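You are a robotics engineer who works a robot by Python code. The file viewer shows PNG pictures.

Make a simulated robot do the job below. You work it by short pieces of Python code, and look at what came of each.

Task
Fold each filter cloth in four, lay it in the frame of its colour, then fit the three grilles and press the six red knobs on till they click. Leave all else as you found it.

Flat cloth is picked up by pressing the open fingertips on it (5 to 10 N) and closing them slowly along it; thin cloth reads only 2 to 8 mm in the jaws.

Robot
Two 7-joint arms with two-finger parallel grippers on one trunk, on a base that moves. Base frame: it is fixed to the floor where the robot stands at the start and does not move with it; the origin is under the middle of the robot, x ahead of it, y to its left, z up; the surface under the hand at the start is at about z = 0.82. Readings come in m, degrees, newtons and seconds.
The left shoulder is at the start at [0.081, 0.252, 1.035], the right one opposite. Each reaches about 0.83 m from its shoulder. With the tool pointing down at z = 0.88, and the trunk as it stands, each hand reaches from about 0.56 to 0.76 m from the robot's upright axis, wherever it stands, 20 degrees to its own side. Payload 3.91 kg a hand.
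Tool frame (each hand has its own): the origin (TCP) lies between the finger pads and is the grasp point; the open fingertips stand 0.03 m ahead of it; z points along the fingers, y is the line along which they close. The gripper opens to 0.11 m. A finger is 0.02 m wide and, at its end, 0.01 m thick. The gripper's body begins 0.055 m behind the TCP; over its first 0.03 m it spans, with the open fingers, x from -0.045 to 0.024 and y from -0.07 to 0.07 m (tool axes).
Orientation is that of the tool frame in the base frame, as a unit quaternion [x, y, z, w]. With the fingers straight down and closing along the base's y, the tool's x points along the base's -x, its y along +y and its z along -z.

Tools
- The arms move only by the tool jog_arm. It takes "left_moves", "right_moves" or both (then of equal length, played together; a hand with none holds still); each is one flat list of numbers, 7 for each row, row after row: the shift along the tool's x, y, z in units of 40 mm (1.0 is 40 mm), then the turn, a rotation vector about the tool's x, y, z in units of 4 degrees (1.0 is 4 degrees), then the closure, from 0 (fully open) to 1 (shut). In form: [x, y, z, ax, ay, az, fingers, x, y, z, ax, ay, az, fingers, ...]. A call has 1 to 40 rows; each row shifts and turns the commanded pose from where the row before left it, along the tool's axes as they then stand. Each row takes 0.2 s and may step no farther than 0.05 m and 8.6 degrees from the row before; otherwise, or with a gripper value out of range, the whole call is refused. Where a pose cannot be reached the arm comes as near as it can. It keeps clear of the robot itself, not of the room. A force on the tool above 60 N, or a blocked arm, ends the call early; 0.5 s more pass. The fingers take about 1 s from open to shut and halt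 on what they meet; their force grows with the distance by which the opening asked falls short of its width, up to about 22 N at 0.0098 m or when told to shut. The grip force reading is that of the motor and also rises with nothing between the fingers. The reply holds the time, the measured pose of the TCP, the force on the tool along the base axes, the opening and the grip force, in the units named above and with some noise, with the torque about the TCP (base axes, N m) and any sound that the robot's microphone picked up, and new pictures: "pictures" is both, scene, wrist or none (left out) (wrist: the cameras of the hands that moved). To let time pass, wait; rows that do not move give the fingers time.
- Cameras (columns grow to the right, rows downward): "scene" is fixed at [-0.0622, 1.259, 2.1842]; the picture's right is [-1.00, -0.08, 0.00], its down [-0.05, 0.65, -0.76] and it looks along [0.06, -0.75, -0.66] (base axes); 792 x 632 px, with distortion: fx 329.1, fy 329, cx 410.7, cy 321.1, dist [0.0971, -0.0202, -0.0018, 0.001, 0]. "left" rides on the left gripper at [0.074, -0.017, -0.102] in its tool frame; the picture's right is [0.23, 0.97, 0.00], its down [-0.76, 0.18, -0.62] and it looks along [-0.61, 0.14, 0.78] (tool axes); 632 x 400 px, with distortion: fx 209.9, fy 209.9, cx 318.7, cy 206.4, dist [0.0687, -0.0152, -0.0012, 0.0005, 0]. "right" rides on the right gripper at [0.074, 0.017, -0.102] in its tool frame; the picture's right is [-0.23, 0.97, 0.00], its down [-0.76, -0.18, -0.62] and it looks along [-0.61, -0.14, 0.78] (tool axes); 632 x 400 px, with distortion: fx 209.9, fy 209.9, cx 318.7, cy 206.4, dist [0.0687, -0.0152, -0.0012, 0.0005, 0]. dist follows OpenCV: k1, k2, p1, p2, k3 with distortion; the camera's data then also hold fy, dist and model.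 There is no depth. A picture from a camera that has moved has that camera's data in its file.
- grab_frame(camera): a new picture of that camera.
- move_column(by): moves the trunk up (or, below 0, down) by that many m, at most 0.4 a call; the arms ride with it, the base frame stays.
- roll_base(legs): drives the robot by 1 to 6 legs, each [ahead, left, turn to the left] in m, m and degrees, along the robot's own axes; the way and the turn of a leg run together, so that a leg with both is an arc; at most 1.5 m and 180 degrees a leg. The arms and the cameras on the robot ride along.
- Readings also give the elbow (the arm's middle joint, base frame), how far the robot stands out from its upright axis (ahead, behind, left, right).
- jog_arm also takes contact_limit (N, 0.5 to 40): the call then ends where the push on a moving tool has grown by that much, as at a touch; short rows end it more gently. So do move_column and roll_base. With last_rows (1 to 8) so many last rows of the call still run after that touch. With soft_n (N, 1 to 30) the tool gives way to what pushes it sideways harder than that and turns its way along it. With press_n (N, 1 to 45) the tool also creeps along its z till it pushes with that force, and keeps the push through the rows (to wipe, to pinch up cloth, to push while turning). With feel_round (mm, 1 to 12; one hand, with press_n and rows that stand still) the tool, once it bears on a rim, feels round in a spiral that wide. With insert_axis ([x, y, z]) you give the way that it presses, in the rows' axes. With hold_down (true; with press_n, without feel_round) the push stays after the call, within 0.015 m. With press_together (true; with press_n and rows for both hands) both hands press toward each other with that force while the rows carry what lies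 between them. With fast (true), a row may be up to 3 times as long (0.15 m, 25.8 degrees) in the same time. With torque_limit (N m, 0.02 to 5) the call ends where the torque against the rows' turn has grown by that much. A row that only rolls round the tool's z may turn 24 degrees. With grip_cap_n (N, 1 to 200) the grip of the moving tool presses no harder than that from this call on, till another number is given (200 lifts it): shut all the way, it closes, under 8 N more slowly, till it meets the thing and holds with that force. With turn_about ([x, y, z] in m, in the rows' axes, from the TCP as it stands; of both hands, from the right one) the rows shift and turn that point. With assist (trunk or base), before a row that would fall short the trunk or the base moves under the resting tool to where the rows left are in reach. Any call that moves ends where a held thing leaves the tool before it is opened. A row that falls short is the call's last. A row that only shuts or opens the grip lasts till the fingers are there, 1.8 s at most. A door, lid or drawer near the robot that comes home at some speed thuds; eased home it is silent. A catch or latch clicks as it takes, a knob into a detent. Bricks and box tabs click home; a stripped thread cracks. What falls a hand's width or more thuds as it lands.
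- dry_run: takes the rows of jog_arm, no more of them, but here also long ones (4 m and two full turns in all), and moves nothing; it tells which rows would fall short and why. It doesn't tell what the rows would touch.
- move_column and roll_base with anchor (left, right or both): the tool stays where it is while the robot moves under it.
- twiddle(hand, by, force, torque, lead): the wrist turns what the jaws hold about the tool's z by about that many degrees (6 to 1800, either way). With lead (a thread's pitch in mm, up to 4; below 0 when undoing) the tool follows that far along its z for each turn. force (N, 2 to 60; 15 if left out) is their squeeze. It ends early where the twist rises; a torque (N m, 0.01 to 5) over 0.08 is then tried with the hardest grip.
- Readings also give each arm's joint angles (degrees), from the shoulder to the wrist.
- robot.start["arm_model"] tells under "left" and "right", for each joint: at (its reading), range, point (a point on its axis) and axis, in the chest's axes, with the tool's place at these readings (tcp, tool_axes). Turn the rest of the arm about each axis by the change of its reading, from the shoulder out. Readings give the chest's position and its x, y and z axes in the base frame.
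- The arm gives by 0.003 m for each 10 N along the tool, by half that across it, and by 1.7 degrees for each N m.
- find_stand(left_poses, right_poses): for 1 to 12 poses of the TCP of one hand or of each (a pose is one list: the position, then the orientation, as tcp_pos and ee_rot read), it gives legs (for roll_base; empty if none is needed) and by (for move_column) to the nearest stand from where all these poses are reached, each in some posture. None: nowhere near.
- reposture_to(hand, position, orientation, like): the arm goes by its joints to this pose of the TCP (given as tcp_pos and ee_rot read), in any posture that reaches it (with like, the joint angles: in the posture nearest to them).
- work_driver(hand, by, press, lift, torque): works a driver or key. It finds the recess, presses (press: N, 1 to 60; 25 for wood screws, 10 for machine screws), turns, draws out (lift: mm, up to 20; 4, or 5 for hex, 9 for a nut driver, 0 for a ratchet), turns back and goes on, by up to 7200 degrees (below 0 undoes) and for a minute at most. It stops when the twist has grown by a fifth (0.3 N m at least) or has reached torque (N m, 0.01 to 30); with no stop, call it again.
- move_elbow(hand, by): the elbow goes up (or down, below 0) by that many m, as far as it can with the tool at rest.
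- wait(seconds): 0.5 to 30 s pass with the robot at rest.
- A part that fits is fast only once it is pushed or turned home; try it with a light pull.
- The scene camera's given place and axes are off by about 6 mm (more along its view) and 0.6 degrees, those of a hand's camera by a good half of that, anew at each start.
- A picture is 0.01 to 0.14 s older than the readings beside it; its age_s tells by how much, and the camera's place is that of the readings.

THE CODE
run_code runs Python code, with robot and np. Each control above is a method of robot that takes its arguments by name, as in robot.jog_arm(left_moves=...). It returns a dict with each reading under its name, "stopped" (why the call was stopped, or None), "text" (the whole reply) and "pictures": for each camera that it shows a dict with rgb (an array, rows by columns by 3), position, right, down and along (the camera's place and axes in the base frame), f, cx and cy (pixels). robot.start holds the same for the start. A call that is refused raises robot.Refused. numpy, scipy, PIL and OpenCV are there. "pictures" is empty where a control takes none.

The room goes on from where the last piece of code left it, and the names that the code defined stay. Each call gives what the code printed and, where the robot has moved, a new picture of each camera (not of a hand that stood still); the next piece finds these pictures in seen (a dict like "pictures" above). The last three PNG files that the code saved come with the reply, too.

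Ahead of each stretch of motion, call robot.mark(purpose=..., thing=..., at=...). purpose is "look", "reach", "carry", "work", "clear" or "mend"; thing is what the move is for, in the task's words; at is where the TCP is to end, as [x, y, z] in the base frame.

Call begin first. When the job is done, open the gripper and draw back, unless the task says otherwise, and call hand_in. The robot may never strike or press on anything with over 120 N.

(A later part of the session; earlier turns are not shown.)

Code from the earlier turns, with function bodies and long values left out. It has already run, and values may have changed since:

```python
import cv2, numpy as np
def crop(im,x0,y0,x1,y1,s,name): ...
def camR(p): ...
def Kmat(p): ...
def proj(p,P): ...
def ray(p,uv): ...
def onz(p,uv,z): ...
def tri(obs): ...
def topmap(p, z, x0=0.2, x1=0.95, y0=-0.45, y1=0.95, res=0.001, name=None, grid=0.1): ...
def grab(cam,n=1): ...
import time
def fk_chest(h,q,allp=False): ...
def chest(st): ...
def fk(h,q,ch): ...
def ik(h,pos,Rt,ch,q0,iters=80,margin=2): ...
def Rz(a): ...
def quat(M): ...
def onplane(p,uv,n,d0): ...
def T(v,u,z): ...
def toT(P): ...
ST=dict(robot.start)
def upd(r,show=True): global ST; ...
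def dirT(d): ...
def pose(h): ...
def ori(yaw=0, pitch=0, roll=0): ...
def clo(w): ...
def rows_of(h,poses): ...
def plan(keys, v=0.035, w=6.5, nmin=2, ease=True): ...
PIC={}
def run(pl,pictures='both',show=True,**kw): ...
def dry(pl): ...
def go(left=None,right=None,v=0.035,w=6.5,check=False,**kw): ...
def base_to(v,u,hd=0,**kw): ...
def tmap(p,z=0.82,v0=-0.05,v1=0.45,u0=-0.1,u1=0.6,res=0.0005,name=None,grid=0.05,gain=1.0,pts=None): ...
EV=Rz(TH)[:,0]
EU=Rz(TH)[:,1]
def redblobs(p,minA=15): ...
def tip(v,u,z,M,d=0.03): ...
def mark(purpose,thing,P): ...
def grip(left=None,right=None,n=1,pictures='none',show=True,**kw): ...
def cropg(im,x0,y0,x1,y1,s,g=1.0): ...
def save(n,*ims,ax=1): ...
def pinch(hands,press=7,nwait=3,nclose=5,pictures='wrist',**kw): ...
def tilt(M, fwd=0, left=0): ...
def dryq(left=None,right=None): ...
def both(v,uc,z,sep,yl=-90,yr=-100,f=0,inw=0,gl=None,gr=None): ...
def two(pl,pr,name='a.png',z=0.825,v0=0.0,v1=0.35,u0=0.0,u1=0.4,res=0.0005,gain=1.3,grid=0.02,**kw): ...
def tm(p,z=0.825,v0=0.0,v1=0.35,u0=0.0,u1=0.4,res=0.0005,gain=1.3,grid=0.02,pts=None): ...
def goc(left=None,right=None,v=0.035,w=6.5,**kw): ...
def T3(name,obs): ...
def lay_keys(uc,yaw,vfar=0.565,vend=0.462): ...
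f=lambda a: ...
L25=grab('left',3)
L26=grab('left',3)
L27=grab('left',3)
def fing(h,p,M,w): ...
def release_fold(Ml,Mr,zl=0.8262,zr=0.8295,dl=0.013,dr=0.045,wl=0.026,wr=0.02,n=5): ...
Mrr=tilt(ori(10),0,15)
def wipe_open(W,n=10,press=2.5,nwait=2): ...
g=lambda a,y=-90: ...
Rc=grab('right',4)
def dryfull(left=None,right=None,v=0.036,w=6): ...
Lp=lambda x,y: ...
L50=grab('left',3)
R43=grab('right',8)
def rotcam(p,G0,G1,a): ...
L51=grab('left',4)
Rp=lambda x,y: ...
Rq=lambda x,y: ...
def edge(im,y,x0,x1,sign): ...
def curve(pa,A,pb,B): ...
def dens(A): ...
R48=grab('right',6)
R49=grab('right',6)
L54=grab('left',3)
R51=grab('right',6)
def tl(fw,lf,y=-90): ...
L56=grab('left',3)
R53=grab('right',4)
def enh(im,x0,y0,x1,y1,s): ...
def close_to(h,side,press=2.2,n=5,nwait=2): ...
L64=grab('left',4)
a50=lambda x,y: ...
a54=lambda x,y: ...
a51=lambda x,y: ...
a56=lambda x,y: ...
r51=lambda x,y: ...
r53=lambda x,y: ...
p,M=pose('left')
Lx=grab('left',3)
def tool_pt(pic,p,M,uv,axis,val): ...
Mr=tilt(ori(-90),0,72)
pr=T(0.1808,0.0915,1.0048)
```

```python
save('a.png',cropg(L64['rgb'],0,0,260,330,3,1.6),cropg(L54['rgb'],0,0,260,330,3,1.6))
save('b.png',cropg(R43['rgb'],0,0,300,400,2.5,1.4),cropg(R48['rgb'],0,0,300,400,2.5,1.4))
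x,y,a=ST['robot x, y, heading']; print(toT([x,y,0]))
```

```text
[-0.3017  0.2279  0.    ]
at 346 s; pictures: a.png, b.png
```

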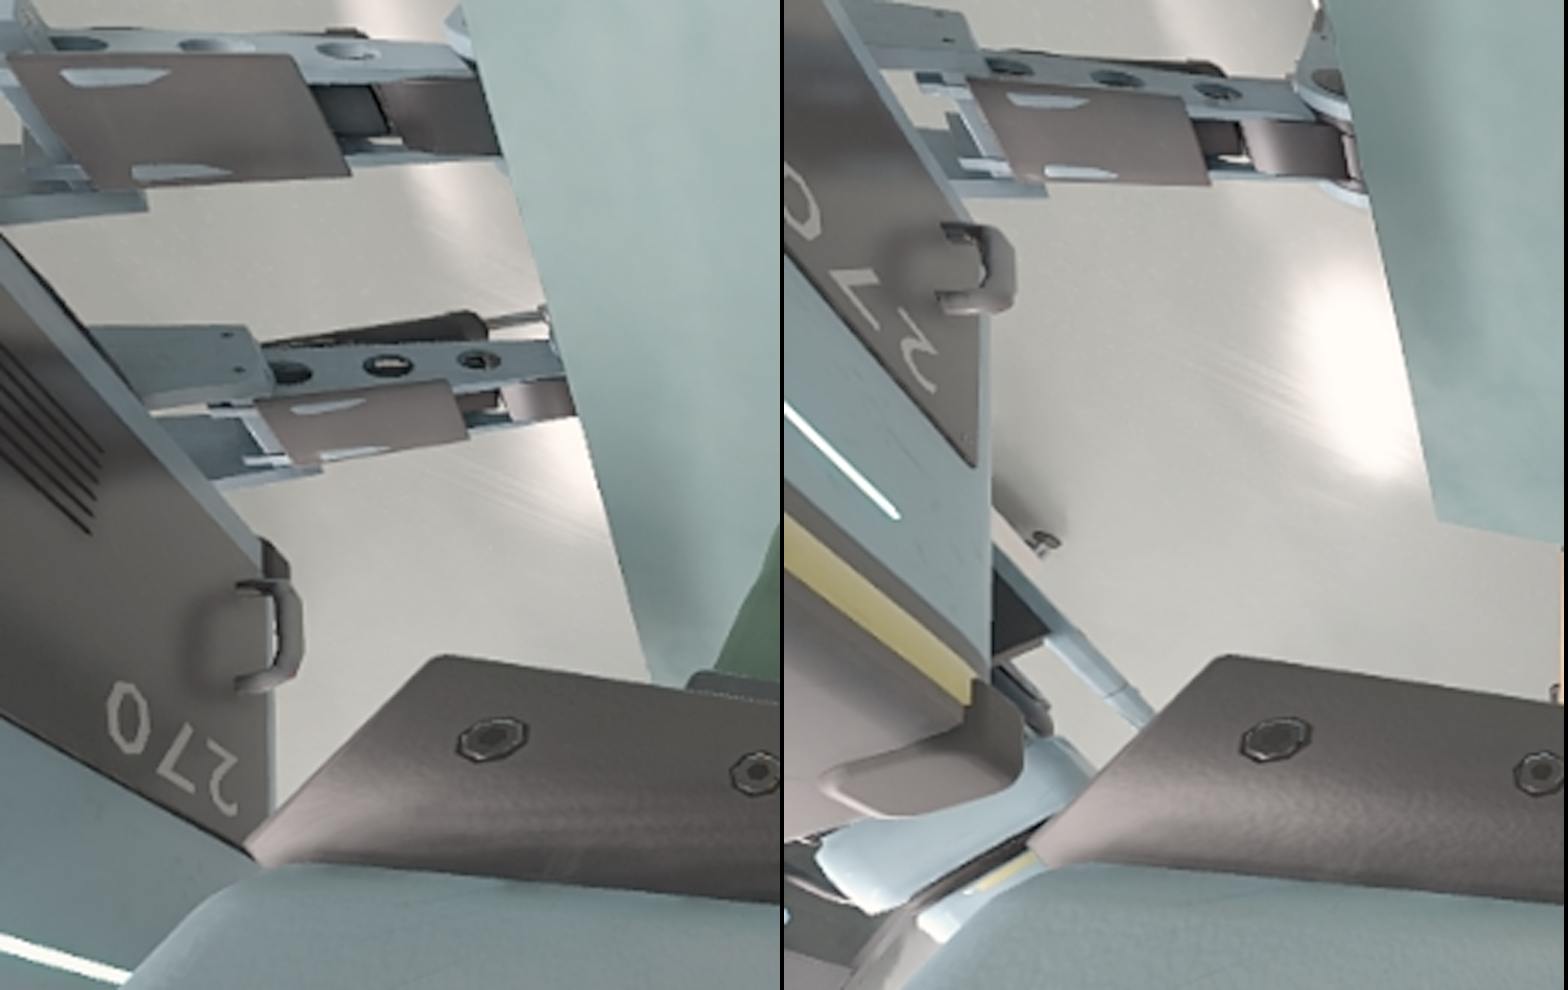

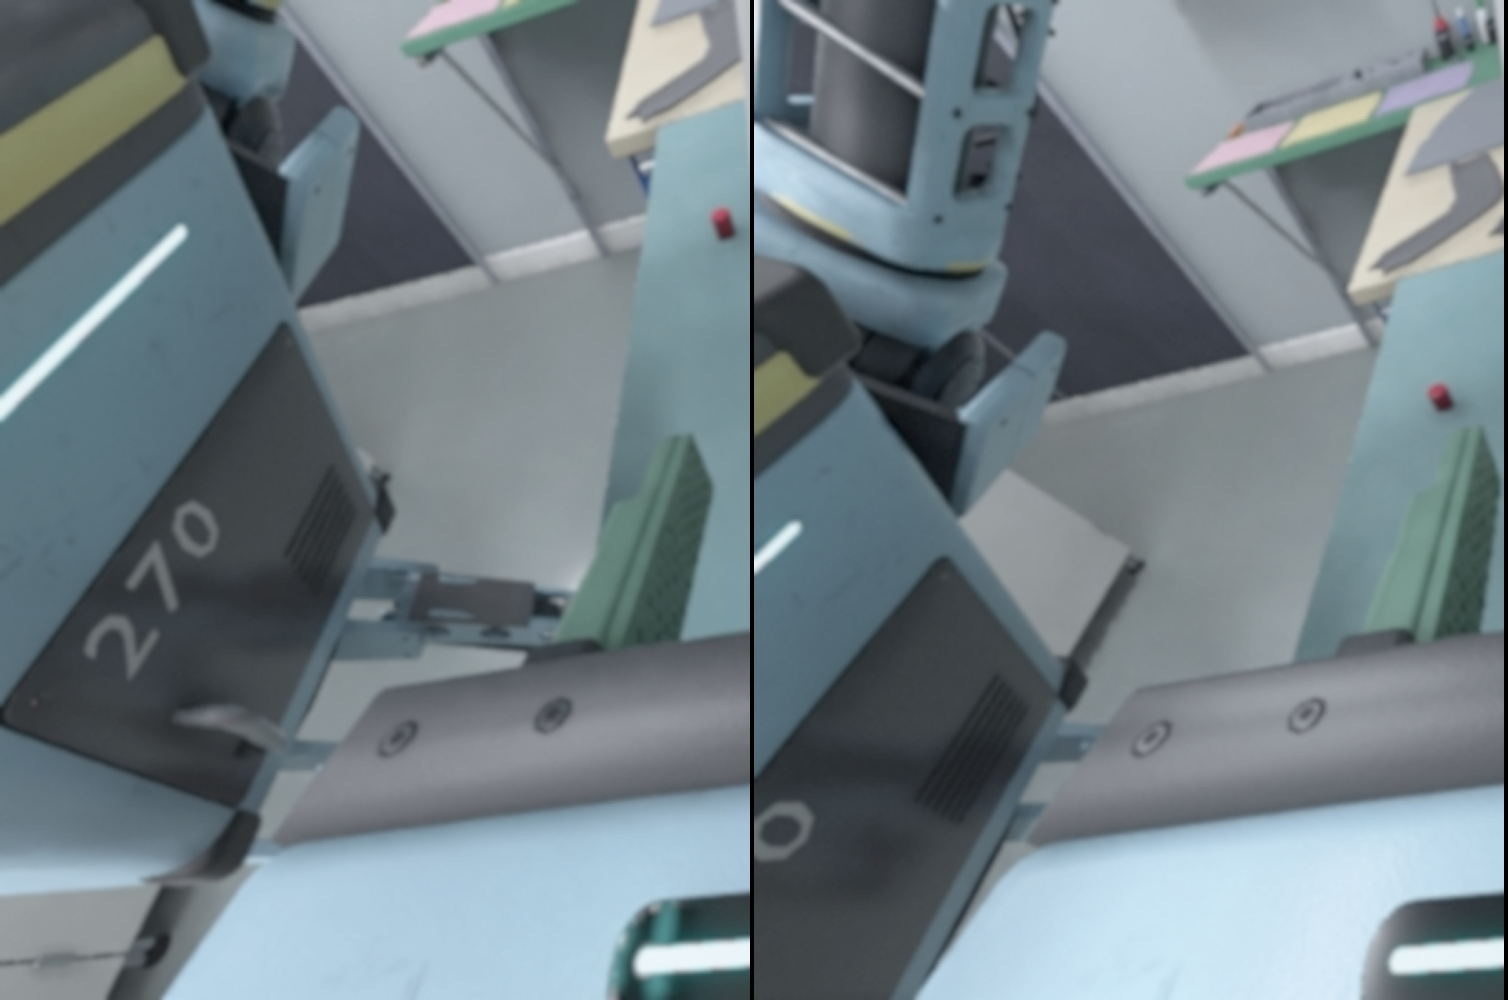

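```python
T3('handle outer',[(L64,(300/3,640/3)),(L54,((1015-784)/3,270/3)),(R43,(250/2.5,715/2.5))])
T3('handle top foot',[(L64,(238/3,683/3)),(L54,((938-784)/3,303/3)),(R43,(178/2.5,716/2.5))])
T3('plate bottom right',[(L64,(262/3,545/3)),(R43,(248/2.5,812/2.5))])
T3('plate top right',[(L64,(255/3,858/3)),(L54,((975-784)/3,465/3)),(R43,(3/2.5,715/2.5))])
T3('plate bottom left',[(R43,(375/2.5,512/2.5)),(R48,((1060-754)/2.5,700/2.5))])
ch0=chest(ST); b0=toT([*ST['robot x, y, heading'][:2],0])
def ch_at(v,u): return (ch0[0]+EV*(v-b0[0])+EU*(u-b0[1]),ch0[1])
def aim(az,el,xhint):
    # tool z: az deg to the left of +v, el deg below level; x as near xhint (bench axes) as it can
    z=np.cos(np.radians(el))*(np.cos(np.radians(az))*EV+np.sin(np.radians(az))*EU)-np.sin(np.radians(el))*np.array([0,0,1.])
    x=xhint[0]*EV+xhint[1]*EU+xhint[2]*np.array([0,0,1.]); x=x-z*(x@z); x/=np.linalg.norm(x)
    return np.stack([x,np.cross(z,x),z],1)
def test(h,v,u,poses,q=None,verbose=True):
    ch=ch_at(v,u); q=ST[h+'_joint angles'] if q is None else q; out=[]
    for nm,p,M in poses:
        q,e=ik(h,p,M,ch,q,iters=200); pts=fk_chest(h,q,True)[2]; w=ch[0]+pts@ch[1].T
        out.append((nm,round(e,3),int(q[3])))
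        if verbose: print('  ',nm,q.round(),round(e,4),'elb',toT(w[3]).round(2),'wr',toT(w[5]).round(2))
    return out
UW=0.781
Mg=aim(-22,0,(0,1,0))
poses=[('w0',tip(0.43,UW,1.008,g(52)),g(52)),('w1',tip(0.556,UW,0.965,g(58)),g(58)),('w2',tip(0.507,UW,0.882,g(42)),g(42)),('w3',tip(0.45,UW,0.839,g(16)),g(16)),
 ('gW',tip(0.473,UW,0.90,ori(0,22)),ori(0,22)),('gY',tip(0.473,0.583,0.87,ori(0,22)),ori(0,22)),('gB',tip(0.473,0.383,0.87,ori(0,22)),ori(0,22)),
 ('r1',tip(0.445,0.14,0.99,Mg),Mg),('r3',tip(0.565,0.14,0.926,Mg),Mg)]
for v,u in[(-0.19,0.25),(-0.19,0.30),(-0.21,0.30)]:
    print(v,u); test('left',v,u,poses)
```

```text
handle outer [-0.2146  0.1355  0.8215] [[np.float64(0.9), np.float64(-1.9)], [np.float64(0.3), np.float64(2.7)], [np.float64(-0.3), np.float64(-1.3)]]
handle top foot [-0.229   0.1294  0.8541] [[np.float64(1.8), np.float64(-2.3)], [np.float64(3.5), np.float64(1.3)], [np.float64(-6.5), np.float64(-1.0)]]
plate bottom right [-0.315   0.0969  0.7242] [[np.float64(2.1), np.float64(-0.7)], [np.float64(-2.7), np.float64(0.0)]]
plate top right [-0.1703  0.1022  0.9455] [[np.float64(4.2), np.float64(-3.8)], [np.float64(0.5), np.float64(1.0)], [np.float64(-9.2), np.float64(-2.0)]]
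plate bottom left [-0.2825  0.3503  0.7524] [[np.float64(0.7), np.float64(0.2)], [np.float64(-0.7), np.float64(-0.2)]]
-0.19 0.25
   w0 [123.  80. -72.  96.  78. -58. -73.] 0.0001 elb [-0.03  0.83  1.05] wr [0.26 0.78 1.14]
   w1 [119.  62. -75.  71.  75. -42. -80.] 0.0001 elb [0.06 0.79 1.03] wr [0.37 0.78 1.08]
   w2 [116.  65. -78.  75.  79. -53. -80.] 0.0002 elb [0.05 0.8  1.02] wr [0.36 0.78 1.05]
   w3 [120.  59. -82.  65.  85. -78. -85.] 0.0001 elb [0.08 0.78 1.03] wr [0.39 0.78 1.05]
   gW [124.  58. -78.  63.  83. -79.   4.] 0.0 elb [0.09 0.77 1.05] wr [0.39 0.78 1.1 ]
   gY [122.  49. -82.  86.  75. -79.  37.] 0.0 elb [0.13 0.74 1.04] wr [0.39 0.58 1.07]
   gB [124.  25. -84.  84.  71. -84.  57.] 0.0002 elb [0.2  0.62 1.04] wr [0.39 0.38 1.07]
   r1 [ 144.    1. -120.  101.    5.  -70.   33.] 0.0 elb [0.21 0.49 1.14] wr [0.24 0.22 0.99]
   r3 [ 131.   -5. -124.   69.   -6.  -50.   39.] 0.0001 elb [0.22 0.46 1.07] wr [0.36 0.22 0.93]
-0.19 0.3
   w0 [124.  78. -72. 103.  72. -60. -63.] 0.0 elb [-0.02  0.88  1.05] wr [0.26 0.78 1.14]
   w1 [119.  61. -75.  79.  66. -44. -67.] 0.0 elb [0.07 0.84 1.03] wr [0.37 0.78 1.08]
   w2 [116.  63. -79.  82.  72. -55. -69.] 0.0001 elb [0.06 0.84 1.02] wr [0.36 0.78 1.05]
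   w3 [120.  58. -82.  73.  83. -79. -76.] 0.0 elb [0.08 0.83 1.03] wr [0.39 0.78 1.05]
   gW [123.  57. -78.  72.  81. -80.  13.] 0.0 elb [0.09 0.82 1.04] wr [0.39 0.78 1.1 ]
   gY [122.  44. -81.  88.  73. -81.  43.] 0.0 elb [0.15 0.77 1.04] wr [0.39 0.58 1.07]
   gB [123.  18. -83.  80.  69. -85.  60.] 0.0001 elb [0.21 0.63 1.04] wr [0.39 0.38 1.07]
   r1 [ 144.   -8. -120.   93.    9.  -69.   34.] 0.0 elb [0.2  0.49 1.14] wr [0.24 0.22 0.99]
   r3 [ 130.  -14. -127.   59.   -1.  -48.   39.] 0.0 elb [0.21 0.46 1.06] wr [0.36 0.22 0.93]
-0.21 0.3
   w0 [124.  75. -72.  99.  72. -60. -64.] 0.0 elb [-0.02  0.87  1.05] wr [0.26 0.78 1.14]
   w1 [119.  57. -75.  73.  68. -44. -71.] 0.0001 elb [0.07 0.82 1.03] wr [0.37 0.78 1.08]
   w2 [116.  60. -78.  76.  73. -55. -72.] 0.0002 elb [0.06 0.83 1.02] wr [0.36 0.78 1.05]
   w3 [120.  54. -81.  67.  83. -79. -79.] 0.0 elb [0.08 0.81 1.03] wr [0.39 0.78 1.05]
   gW [123.  53. -77.  65.  80. -80.  10.] 0.0 elb [0.09 0.81 1.05] wr [0.39 0.78 1.1 ]
   gY [122.  41. -81.  82.  73. -81.  40.] 0.0 elb [0.14 0.75 1.03] wr [0.39 0.58 1.07]
   gB [123.  16. -83.  73.  69. -84.  56.] 0.0001 elb [0.2  0.62 1.04] wr [0.39 0.38 1.07]
   r1 [ 143.   -8. -120.   88.    8.  -66.   33.] 0.0 elb [0.18 0.49 1.13] wr [0.24 0.22 0.99]
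   r3 [ 127.  -15. -126.   51.   -2.  -43.   39.] 0.0 elb [0.19 0.45 1.04] wr [0.36 0.22 0.93]
at 346 s; pictures: none, as the robot has not moved
```

```python
M3=ori(-2)
P=tip(0.167,0.234,0.868,M3)
mark('reach','folded white filter cloth',tip(0.167,0.234,0.829,M3))
kl=[(tip(0.162,0.40,0.935,tilt(ori(-62),0,-8)),tilt(ori(-62),0,-8)),(tip(0.166,0.28,0.895,ori(-18)),ori(-18)),(P,M3,clo(0.043))]
kr=[(tip(0.15,0.14,0.93,tilt(ori(0),0,6)),tilt(ori(0),0,6)),(tip(0.09,-0.02,0.98,Mrr),Mrr),(tip(0.06,-0.07,0.99,Mrr),Mrr,clo(0.03))]
r=goc(left=kl,right=kr,v=0.032,w=7)
L67=grab('left',5)
pts=fing('left',tip(0.167,0.234,0.828,M3),M3,0.043)
save('a.png',tm(L67,z=0.829,v0=0.07,v1=0.27,u0=0.16,u1=0.38,gain=1.0,res=0.0003,grid=0.01,pts=pts))
```

```text
t 349.9 stopped: None
  left vuz [0.1669 0.2339 0.8983] zdir [ 0.   -0.01 -1.  ] F [-0.1, -0.3, -0.7] open 0.0432 gf 0.1 q [131  14 -91  98  98 -89  82]
  right vuz [ 0.0603 -0.0773  1.0196] zdir [ 0.    0.26 -0.97] F [0.3, 0.0, 0.2] open 0.0296 gf 0.0 q [ 140   79  -74  128  -58  100 -132]
  | left joints allow a turn about the tool's z of: [250.0, -90.0]
  | right joints allow a turn about the tool's z of: [300.0, -40.0]
at 350 s; pictures: scene, right, left, a.png
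```

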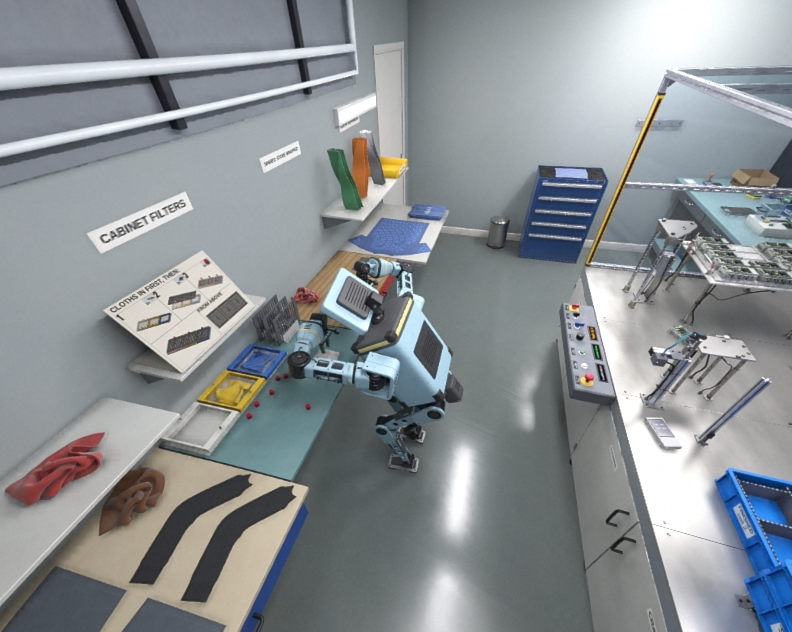

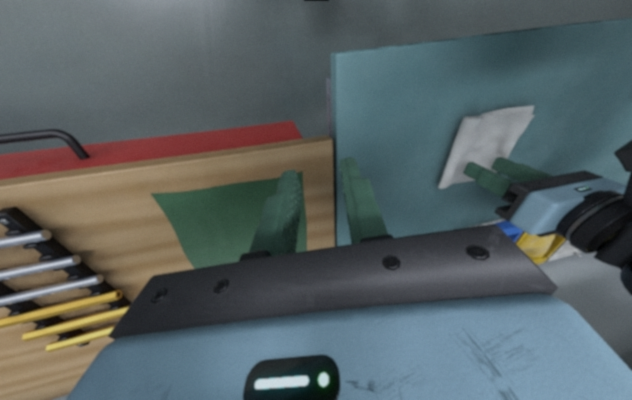

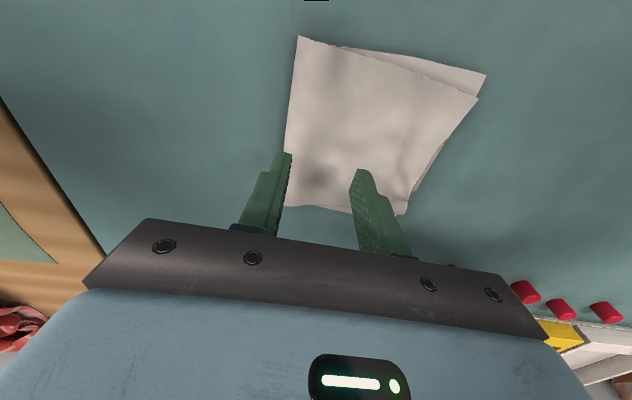

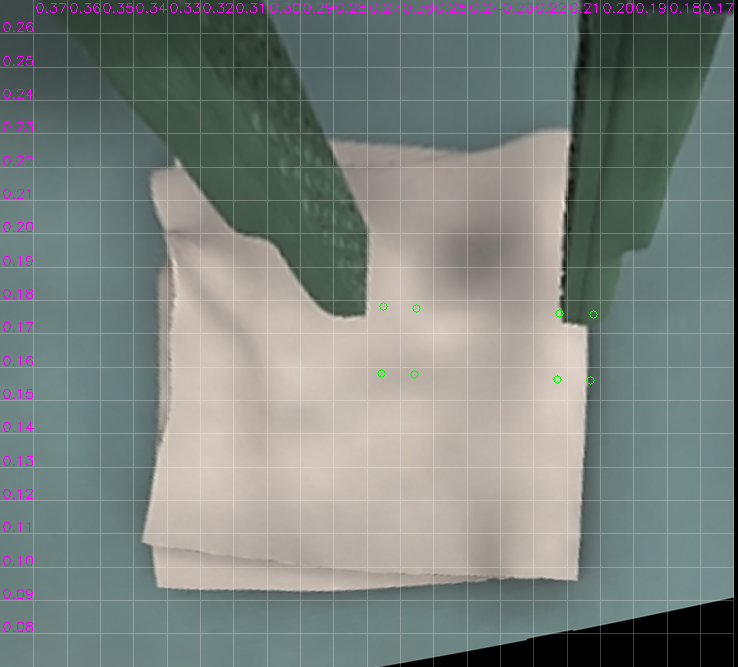

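```python
P=tip(0.162,0.234,0.833,M3)
mark('reach','folded white filter cloth',P)
r=goc(left=[(P,M3,clo(0.043))],v=0.018,pictures='wrist',show=False)
a=np.rot90(cropg(PIC['left']['rgb'],200,20,480,250,3,0.9),2)
r=pinch(['left'],press=7,nwait=3,nclose=6)
save('a.png',a,np.rot90(cropg(PIC['left']['rgb'],200,20,480,250,3,0.9),2))
```

```text
t 359.0 stopped: None
  left vuz [0.1615 0.2335 0.8582] zdir [ 0. -0. -1.] F [0.2, -0.8, 6.2] open 0.0031 gf 21.8 q [128  14 -93 100  94 -87  83]
  right vuz [ 0.0602 -0.0774  1.0195] zdir [ 0.    0.26 -0.97] F [0.2, 0.2, 0.0] open 0.0296 gf 0.0 q [ 139   79  -72  128  -57  101 -132]
  | left joints allow a turn about the tool's z of: [250.0, -90.0]
at 359 s; pictures: scene, left, a.png
```

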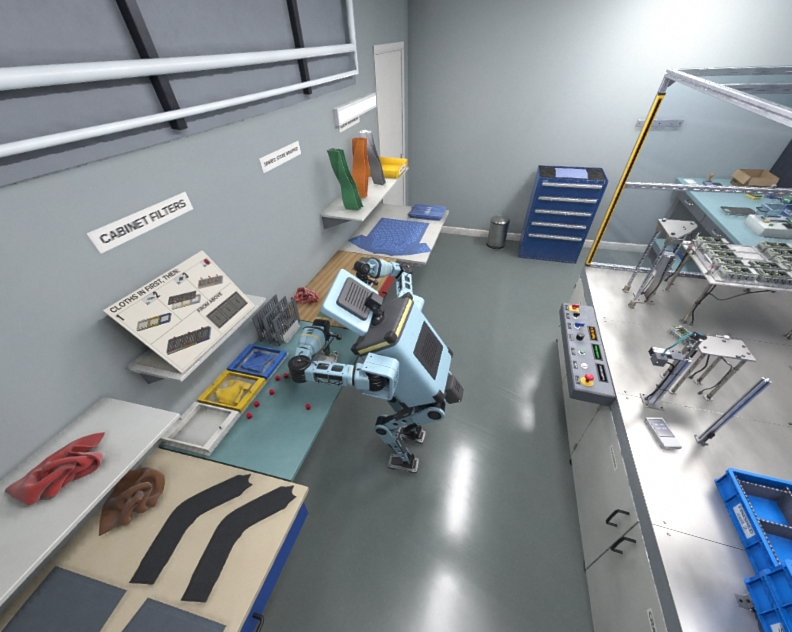

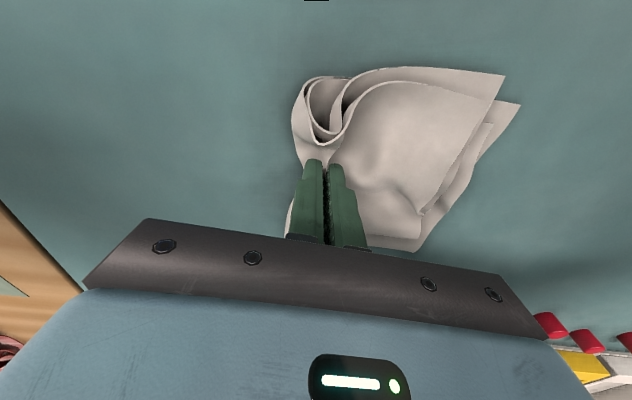

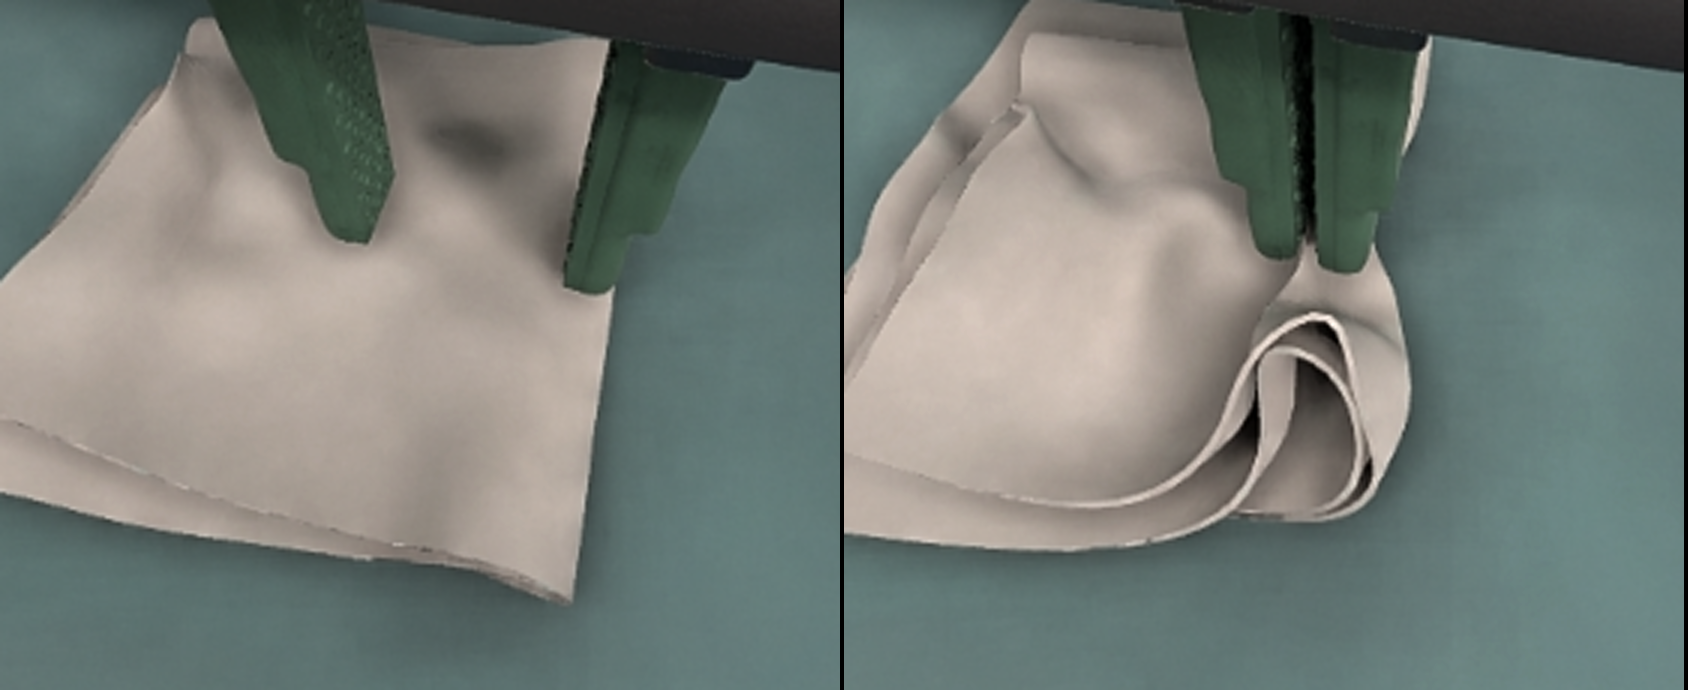

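```python
mark('carry','folded white filter cloth',tip(0.455,UW,0.84,g(18)))
m1=tilt(ori(-60),12)
r=goc(left=[(tip(0.162,0.243,0.87,M3),M3),(tip(0.163,0.265,0.96,ori(-12)),ori(-12)),(tip(0.19,0.46,1.01,m1),m1)],v=[0.02,0.025,0.032],show=False,pictures='none')
r=base_to(-0.19,0.26,hd=0.9)
L68=grab('left',3);S6=grab('scene',4)
save('a.png',np.rot90(cropg(L68['rgb'],160,0,480,250,3,1.0),2),cropg(S6['rgb'],230,310,350,420,7))
```

```text
t 364.0 stopped: None
  left vuz [0.2951 0.4919 1.0371] zdir [ 0.21  0.01 -0.98] F [0.2, -0.3, -0.8] open 0.0031 gf 22.2 q [ 142   48  -78  111  100 -104    4]
  right vuz [ 0.1722 -0.0448  1.0191] zdir [ 0.    0.26 -0.97] F [0.3, 0.0, 0.1] open 0.0296 gf 0.0 q [ 139   79  -72  128  -57  101 -132]
base [-0.1877  0.2626  0.    ] 1.0999999999999996
at 365 s; pictures: scene, right, left, a.png
```

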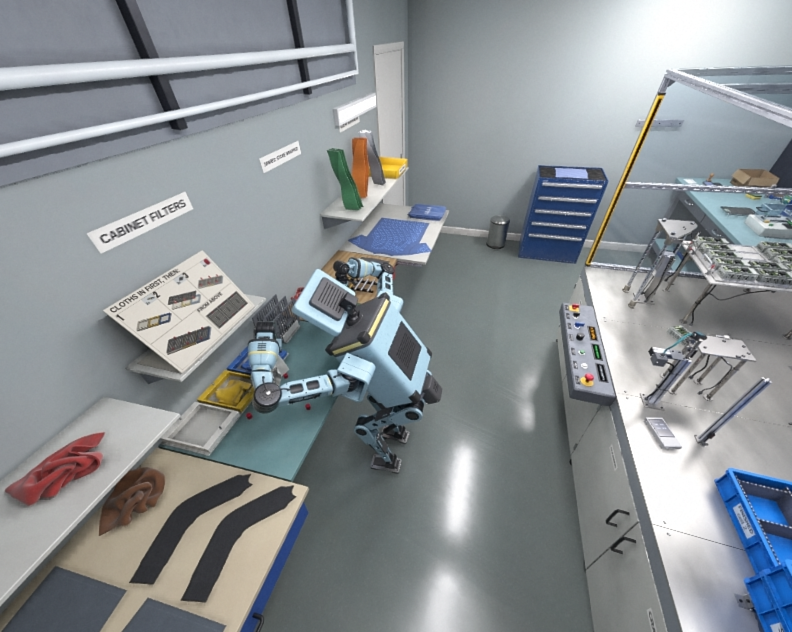

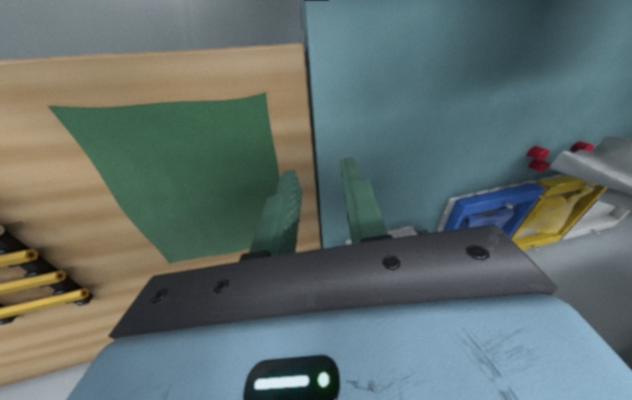

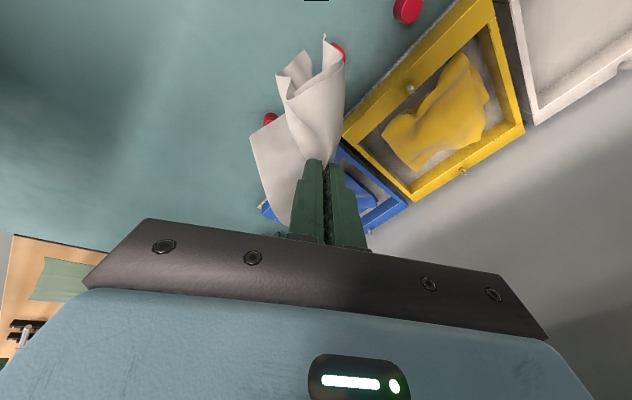

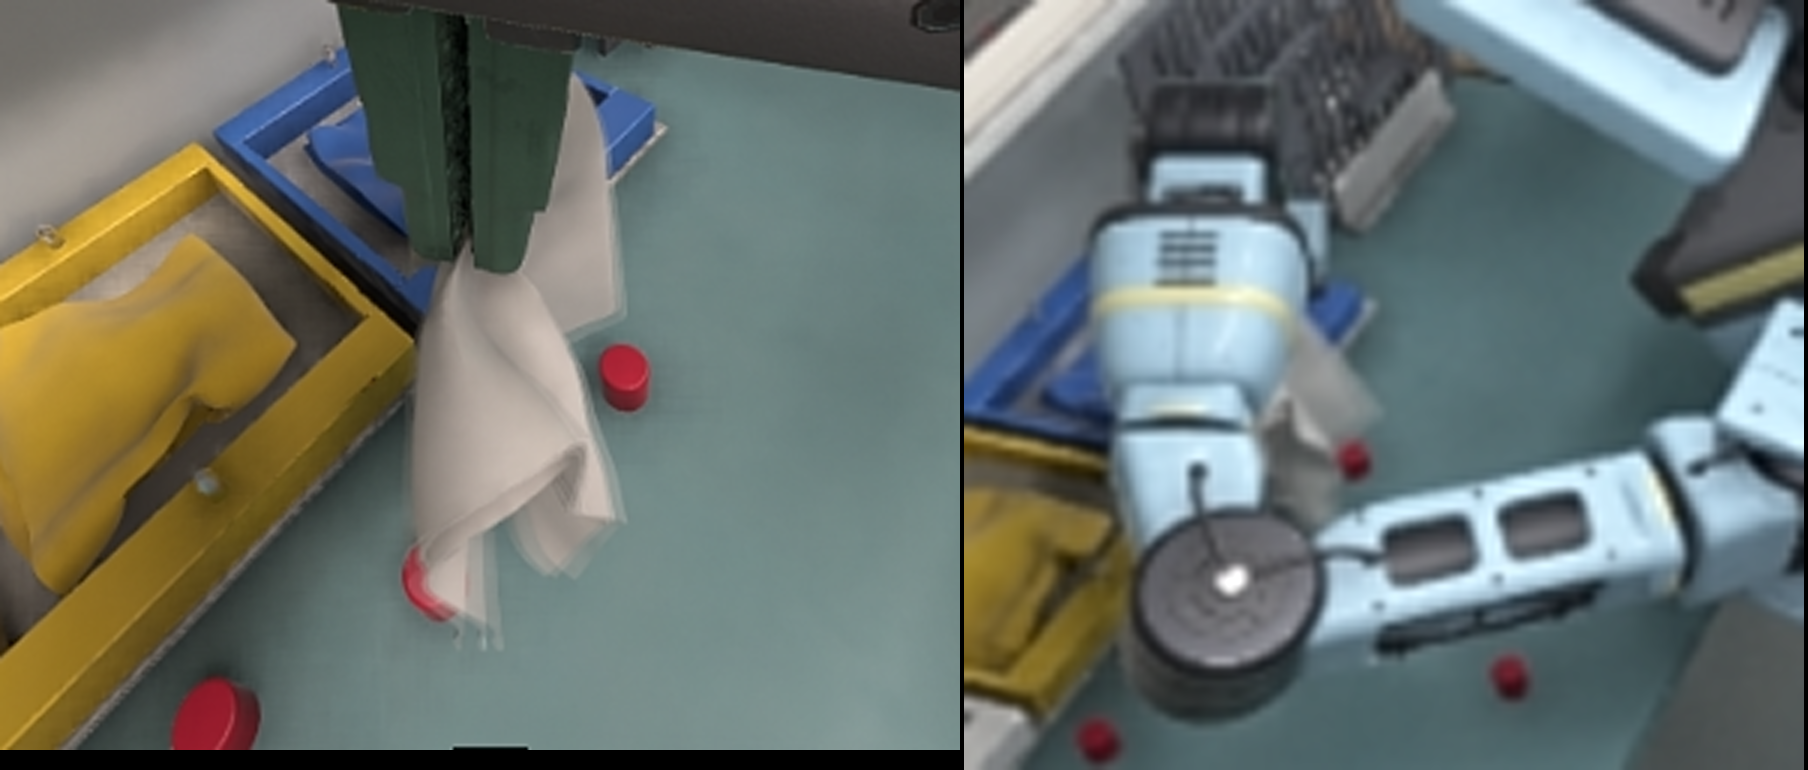

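```python
mark('carry','folded white filter cloth',tip(0.455,UW,0.84,g(18)))
r=goc(left=[(tip(0.36,0.66,1.015,g(34,-78)),g(34,-78)),(tip(0.44,UW-0.005,1.01,g(52)),g(52)),(tip(0.525,UW,0.992,g(58)),g(58))],v=0.03)
time.sleep(1.5)
L69=grab('left',3);S7=grab('scene',4)
save('a.png',np.rot90(cropg(L69['rgb'],80,0,440,250,2.6,1.0),2),np.rot90(cropg(L25['rgb'],200,0,560,250,2.6,1.3),2))
save('b.png',cropg(S7['rgb'],150,360,270,470,8))
```

```text
t 368.1 stopped: None
  left vuz [0.4997 0.7812 1.0084] zdir [ 0.85  0.   -0.53] F [-0.2, -0.5, -1.0] open 0.0027 gf 22.2 q [125  67 -79  81  74 -46 -74]
  right vuz [ 0.1722 -0.0449  1.0193] zdir [ 0.    0.26 -0.97] F [0.1, 0.1, -0.2] open 0.0296 gf 0.1 q [ 139   79  -72  128  -58  101 -132]
  | left joints allow a turn about the tool's z of: [100.0, -250.0]
at 369 s; pictures: scene, left, a.png, b.png
```

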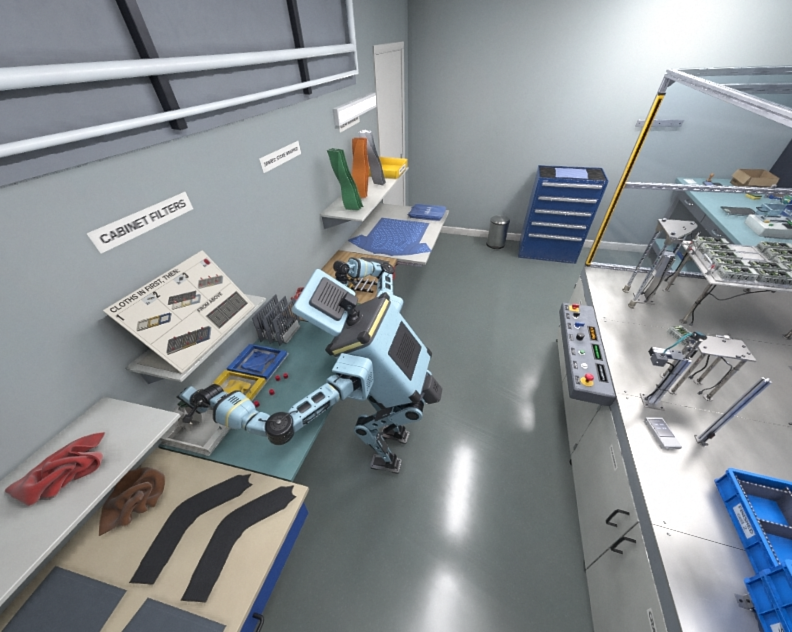

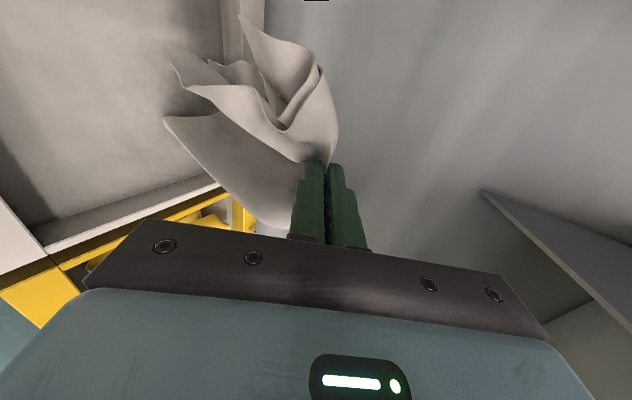

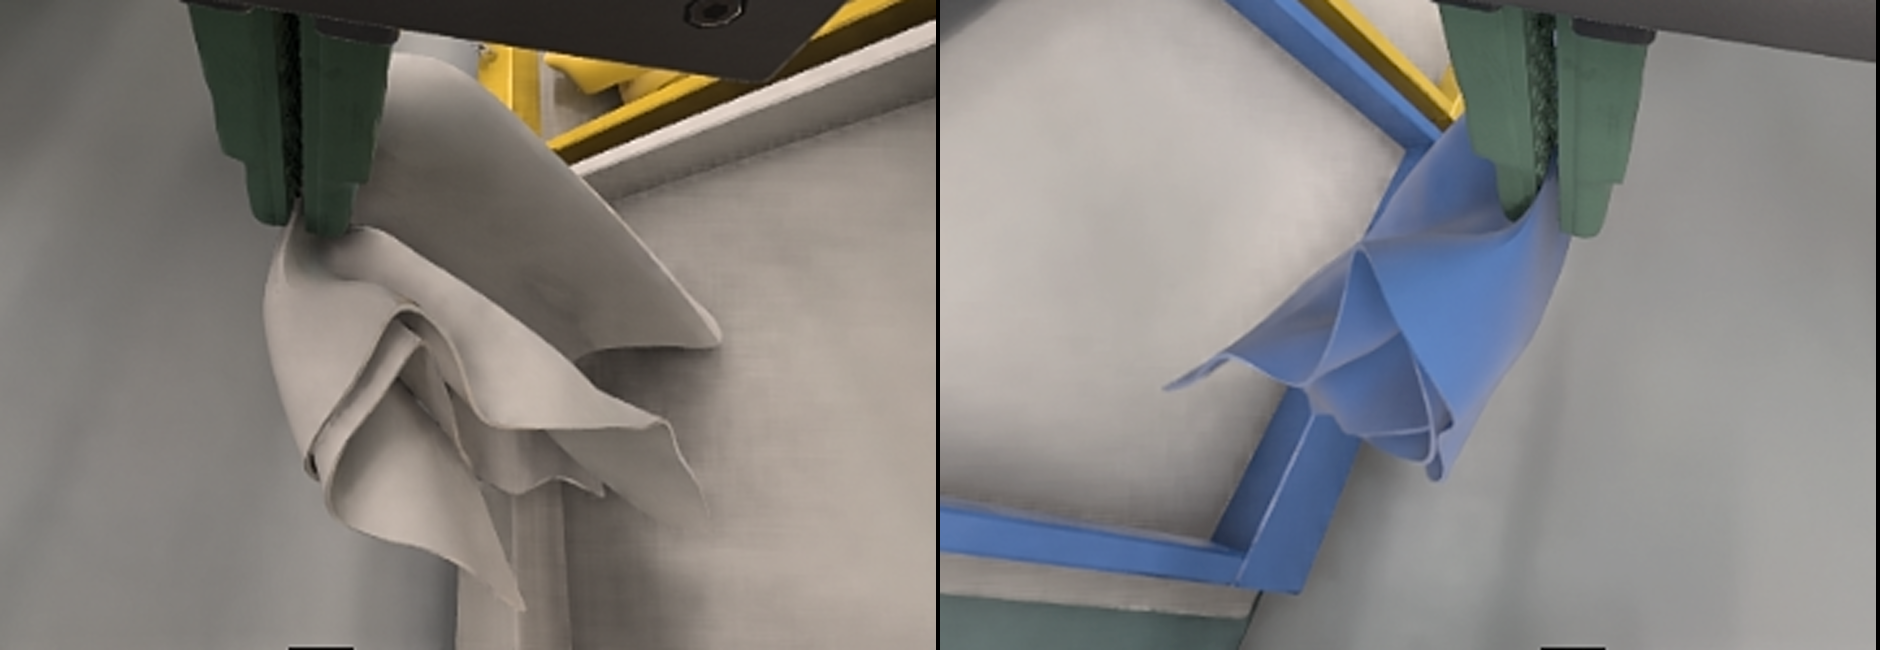

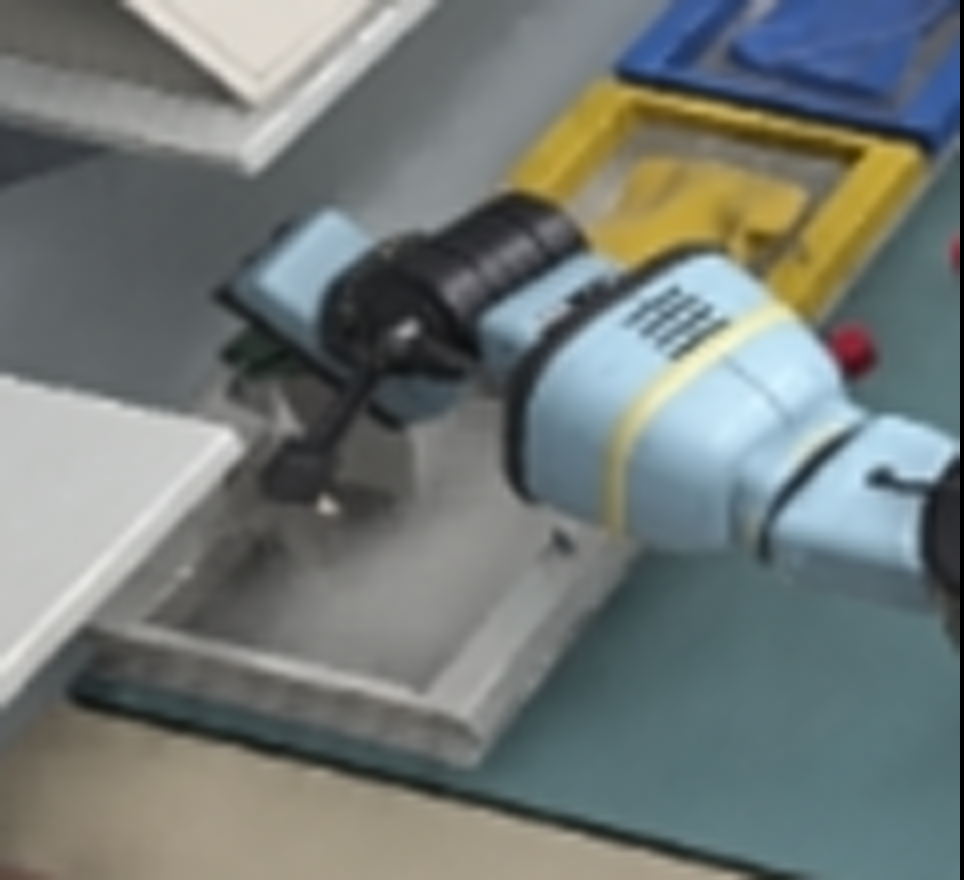

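```python
G=pose('left')[0]+0.03*pose('left')[1][:,2]; print('G',toT(G),'cam',toT(L69['position']))
for nm,uv in(('Rwing',(163,119)),('Lwing1',(186,88)),('Lwing2',(169,52)),('inner',(208,60)),('topcorner',(240,17)),('topfold',(321,70)),('spineL',(285,130))):
    d=ray(L69,uv)[0]; out=[]
    for t in(0.12,0.14,0.16,0.18,0.2,0.22,0.24):
        X=L69['position']+d*t; out.append((t,np.round(toT(X),3).tolist(),round(float(np.linalg.norm(X-G)),3)))
    print(nm); [print('    ',o) for o in out]
S7=grab('scene',12)
save('b.png',cropg(S7['rgb'],165,390,225,450,16,1.0))
save('a.png',tm(L69,z=0.861,v0=0.36,v1=0.64,u0=0.62,u1=0.92,res=0.0004,gain=1.0))
```

```text
G [0.5251 0.7812 0.9925] cam [0.4037 0.8553 1.0467]
Rwing
     (0.12, [0.454, 0.812, 0.947], 0.09)
     (0.14, [0.463, 0.805, 0.93], 0.091)
     (0.16, [0.471, 0.798, 0.913], 0.097)
     (0.18, [0.48, 0.791, 0.897], 0.106)
     (0.2, [0.488, 0.784, 0.88], 0.118)
     (0.22, [0.497, 0.777, 0.864], 0.132)
     (0.24, [0.505, 0.769, 0.847], 0.147)
Lwing1
     (0.12, [0.465, 0.825, 0.948], 0.086)
     (0.14, [0.476, 0.819, 0.932], 0.087)
     (0.16, [0.486, 0.814, 0.916], 0.092)
     (0.18, [0.496, 0.809, 0.899], 0.102)
     (0.2, [0.506, 0.804, 0.883], 0.114)
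     (0.22, [0.517, 0.799, 0.866], 0.128)
     (0.24, [0.527, 0.794, 0.85], 0.143)
Lwing2
     (0.12, [0.463, 0.836, 0.944], 0.095)
     (0.14, [0.473, 0.833, 0.927], 0.098)
     (0.16, [0.483, 0.829, 0.91], 0.104)
     (0.18, [0.493, 0.826, 0.893], 0.113)
     (0.2, [0.503, 0.823, 0.876], 0.125)
     (0.22, [0.513, 0.819, 0.859], 0.139)
     (0.24, [0.523, 0.816, 0.842], 0.154)
inner
     (0.12, [0.474, 0.836, 0.952], 0.085)
     (0.14, [0.486, 0.833, 0.936], 0.086)
     (0.16, [0.498, 0.829, 0.92], 0.091)
     (0.18, [0.51, 0.826, 0.904], 0.1)
     (0.2, [0.522, 0.823, 0.888], 0.112)
     (0.22, [0.533, 0.82, 0.873], 0.126)
     (0.24, [0.545, 0.817, 0.857], 0.142)
topcorner
     (0.12, [0.485, 0.853, 0.959], 0.088)
     (0.14, [0.499, 0.852, 0.944], 0.09)
     (0.16, [0.512, 0.852, 0.929], 0.095)
     (0.18, [0.526, 0.851, 0.915], 0.105)
     (0.2, [0.54, 0.851, 0.9], 0.116)
     (0.22, [0.553, 0.85, 0.885], 0.13)
     (0.24, [0.567, 0.85, 0.871], 0.146)
topfold
     (0.12, [0.507, 0.843, 0.987], 0.065)
     (0.14, [0.524, 0.841, 0.977], 0.062)
     (0.16, [0.542, 0.839, 0.967], 0.065)
     (0.18, [0.559, 0.837, 0.957], 0.074)
     (0.2, [0.576, 0.835, 0.947], 0.087)
     (0.22, [0.593, 0.833, 0.937], 0.102)
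     (0.24, [0.611, 0.831, 0.927], 0.118)
spineL
     (0.12, [0.495, 0.814, 0.98], 0.047)
     (0.14, [0.51, 0.808, 0.969], 0.038)
     (0.16, [0.525, 0.801, 0.958], 0.04)
     (0.18, [0.54, 0.794, 0.947], 0.05)
     (0.2, [0.555, 0.787, 0.935], 0.065)
     (0.22, [0.57, 0.78, 0.924], 0.082)
     (0.24, [0.586, 0.773, 0.913], 0.1)
at 369 s; pictures: b.png, a.png
```

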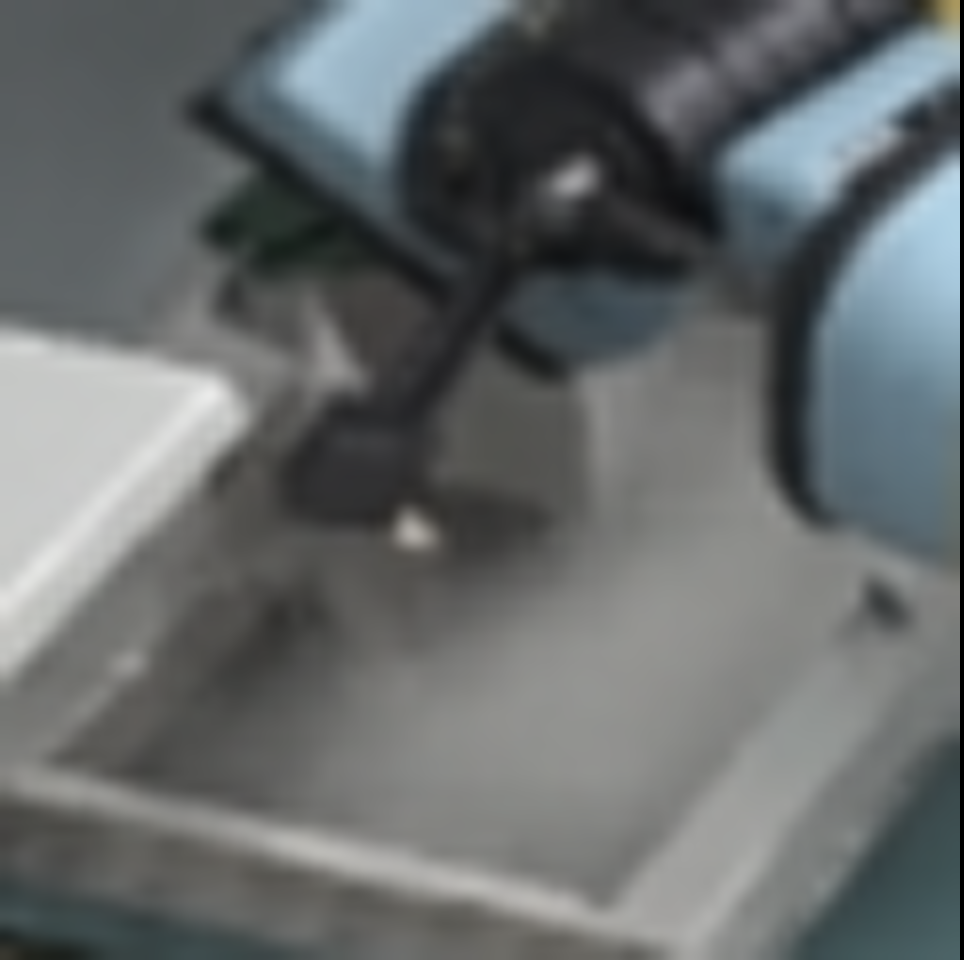

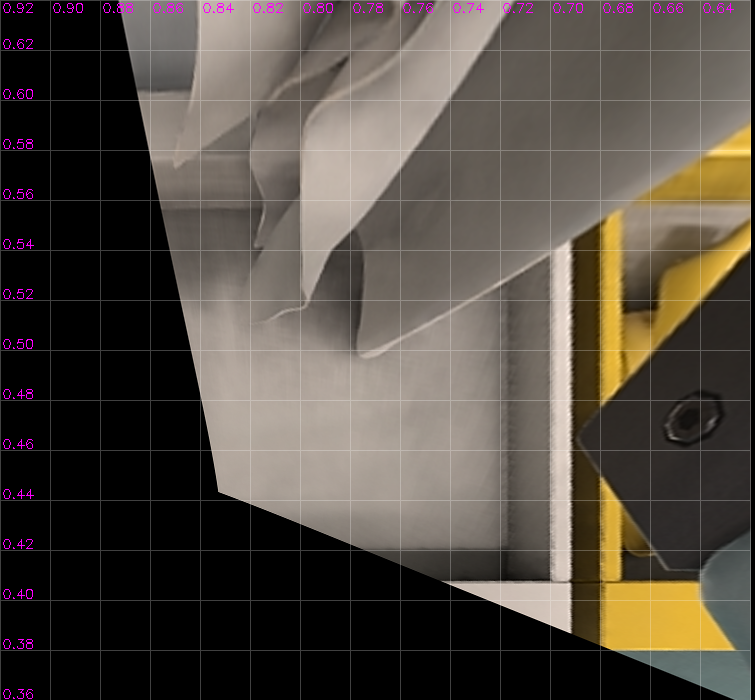

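```python
save('a.png',np.rot90(cropg(L26['rgb'],200,0,480,230,3.3,1.3),2),np.rot90(cropg(L27['rgb'],200,0,480,230,3.3,1.3),2))
save('b.png',cropg(R49['rgb'],470,110,632,250,5,1.2),cropg(L51['rgb'],190,40,320,165,7,1.3))
save('c.png',cropg(L51['rgb'],60,0,220,115,6,1.0),cropg(L68['rgb'],365,30,515,190,5,1.0))
```

```text
at 369 s; pictures: a.png, b.png, c.png
```

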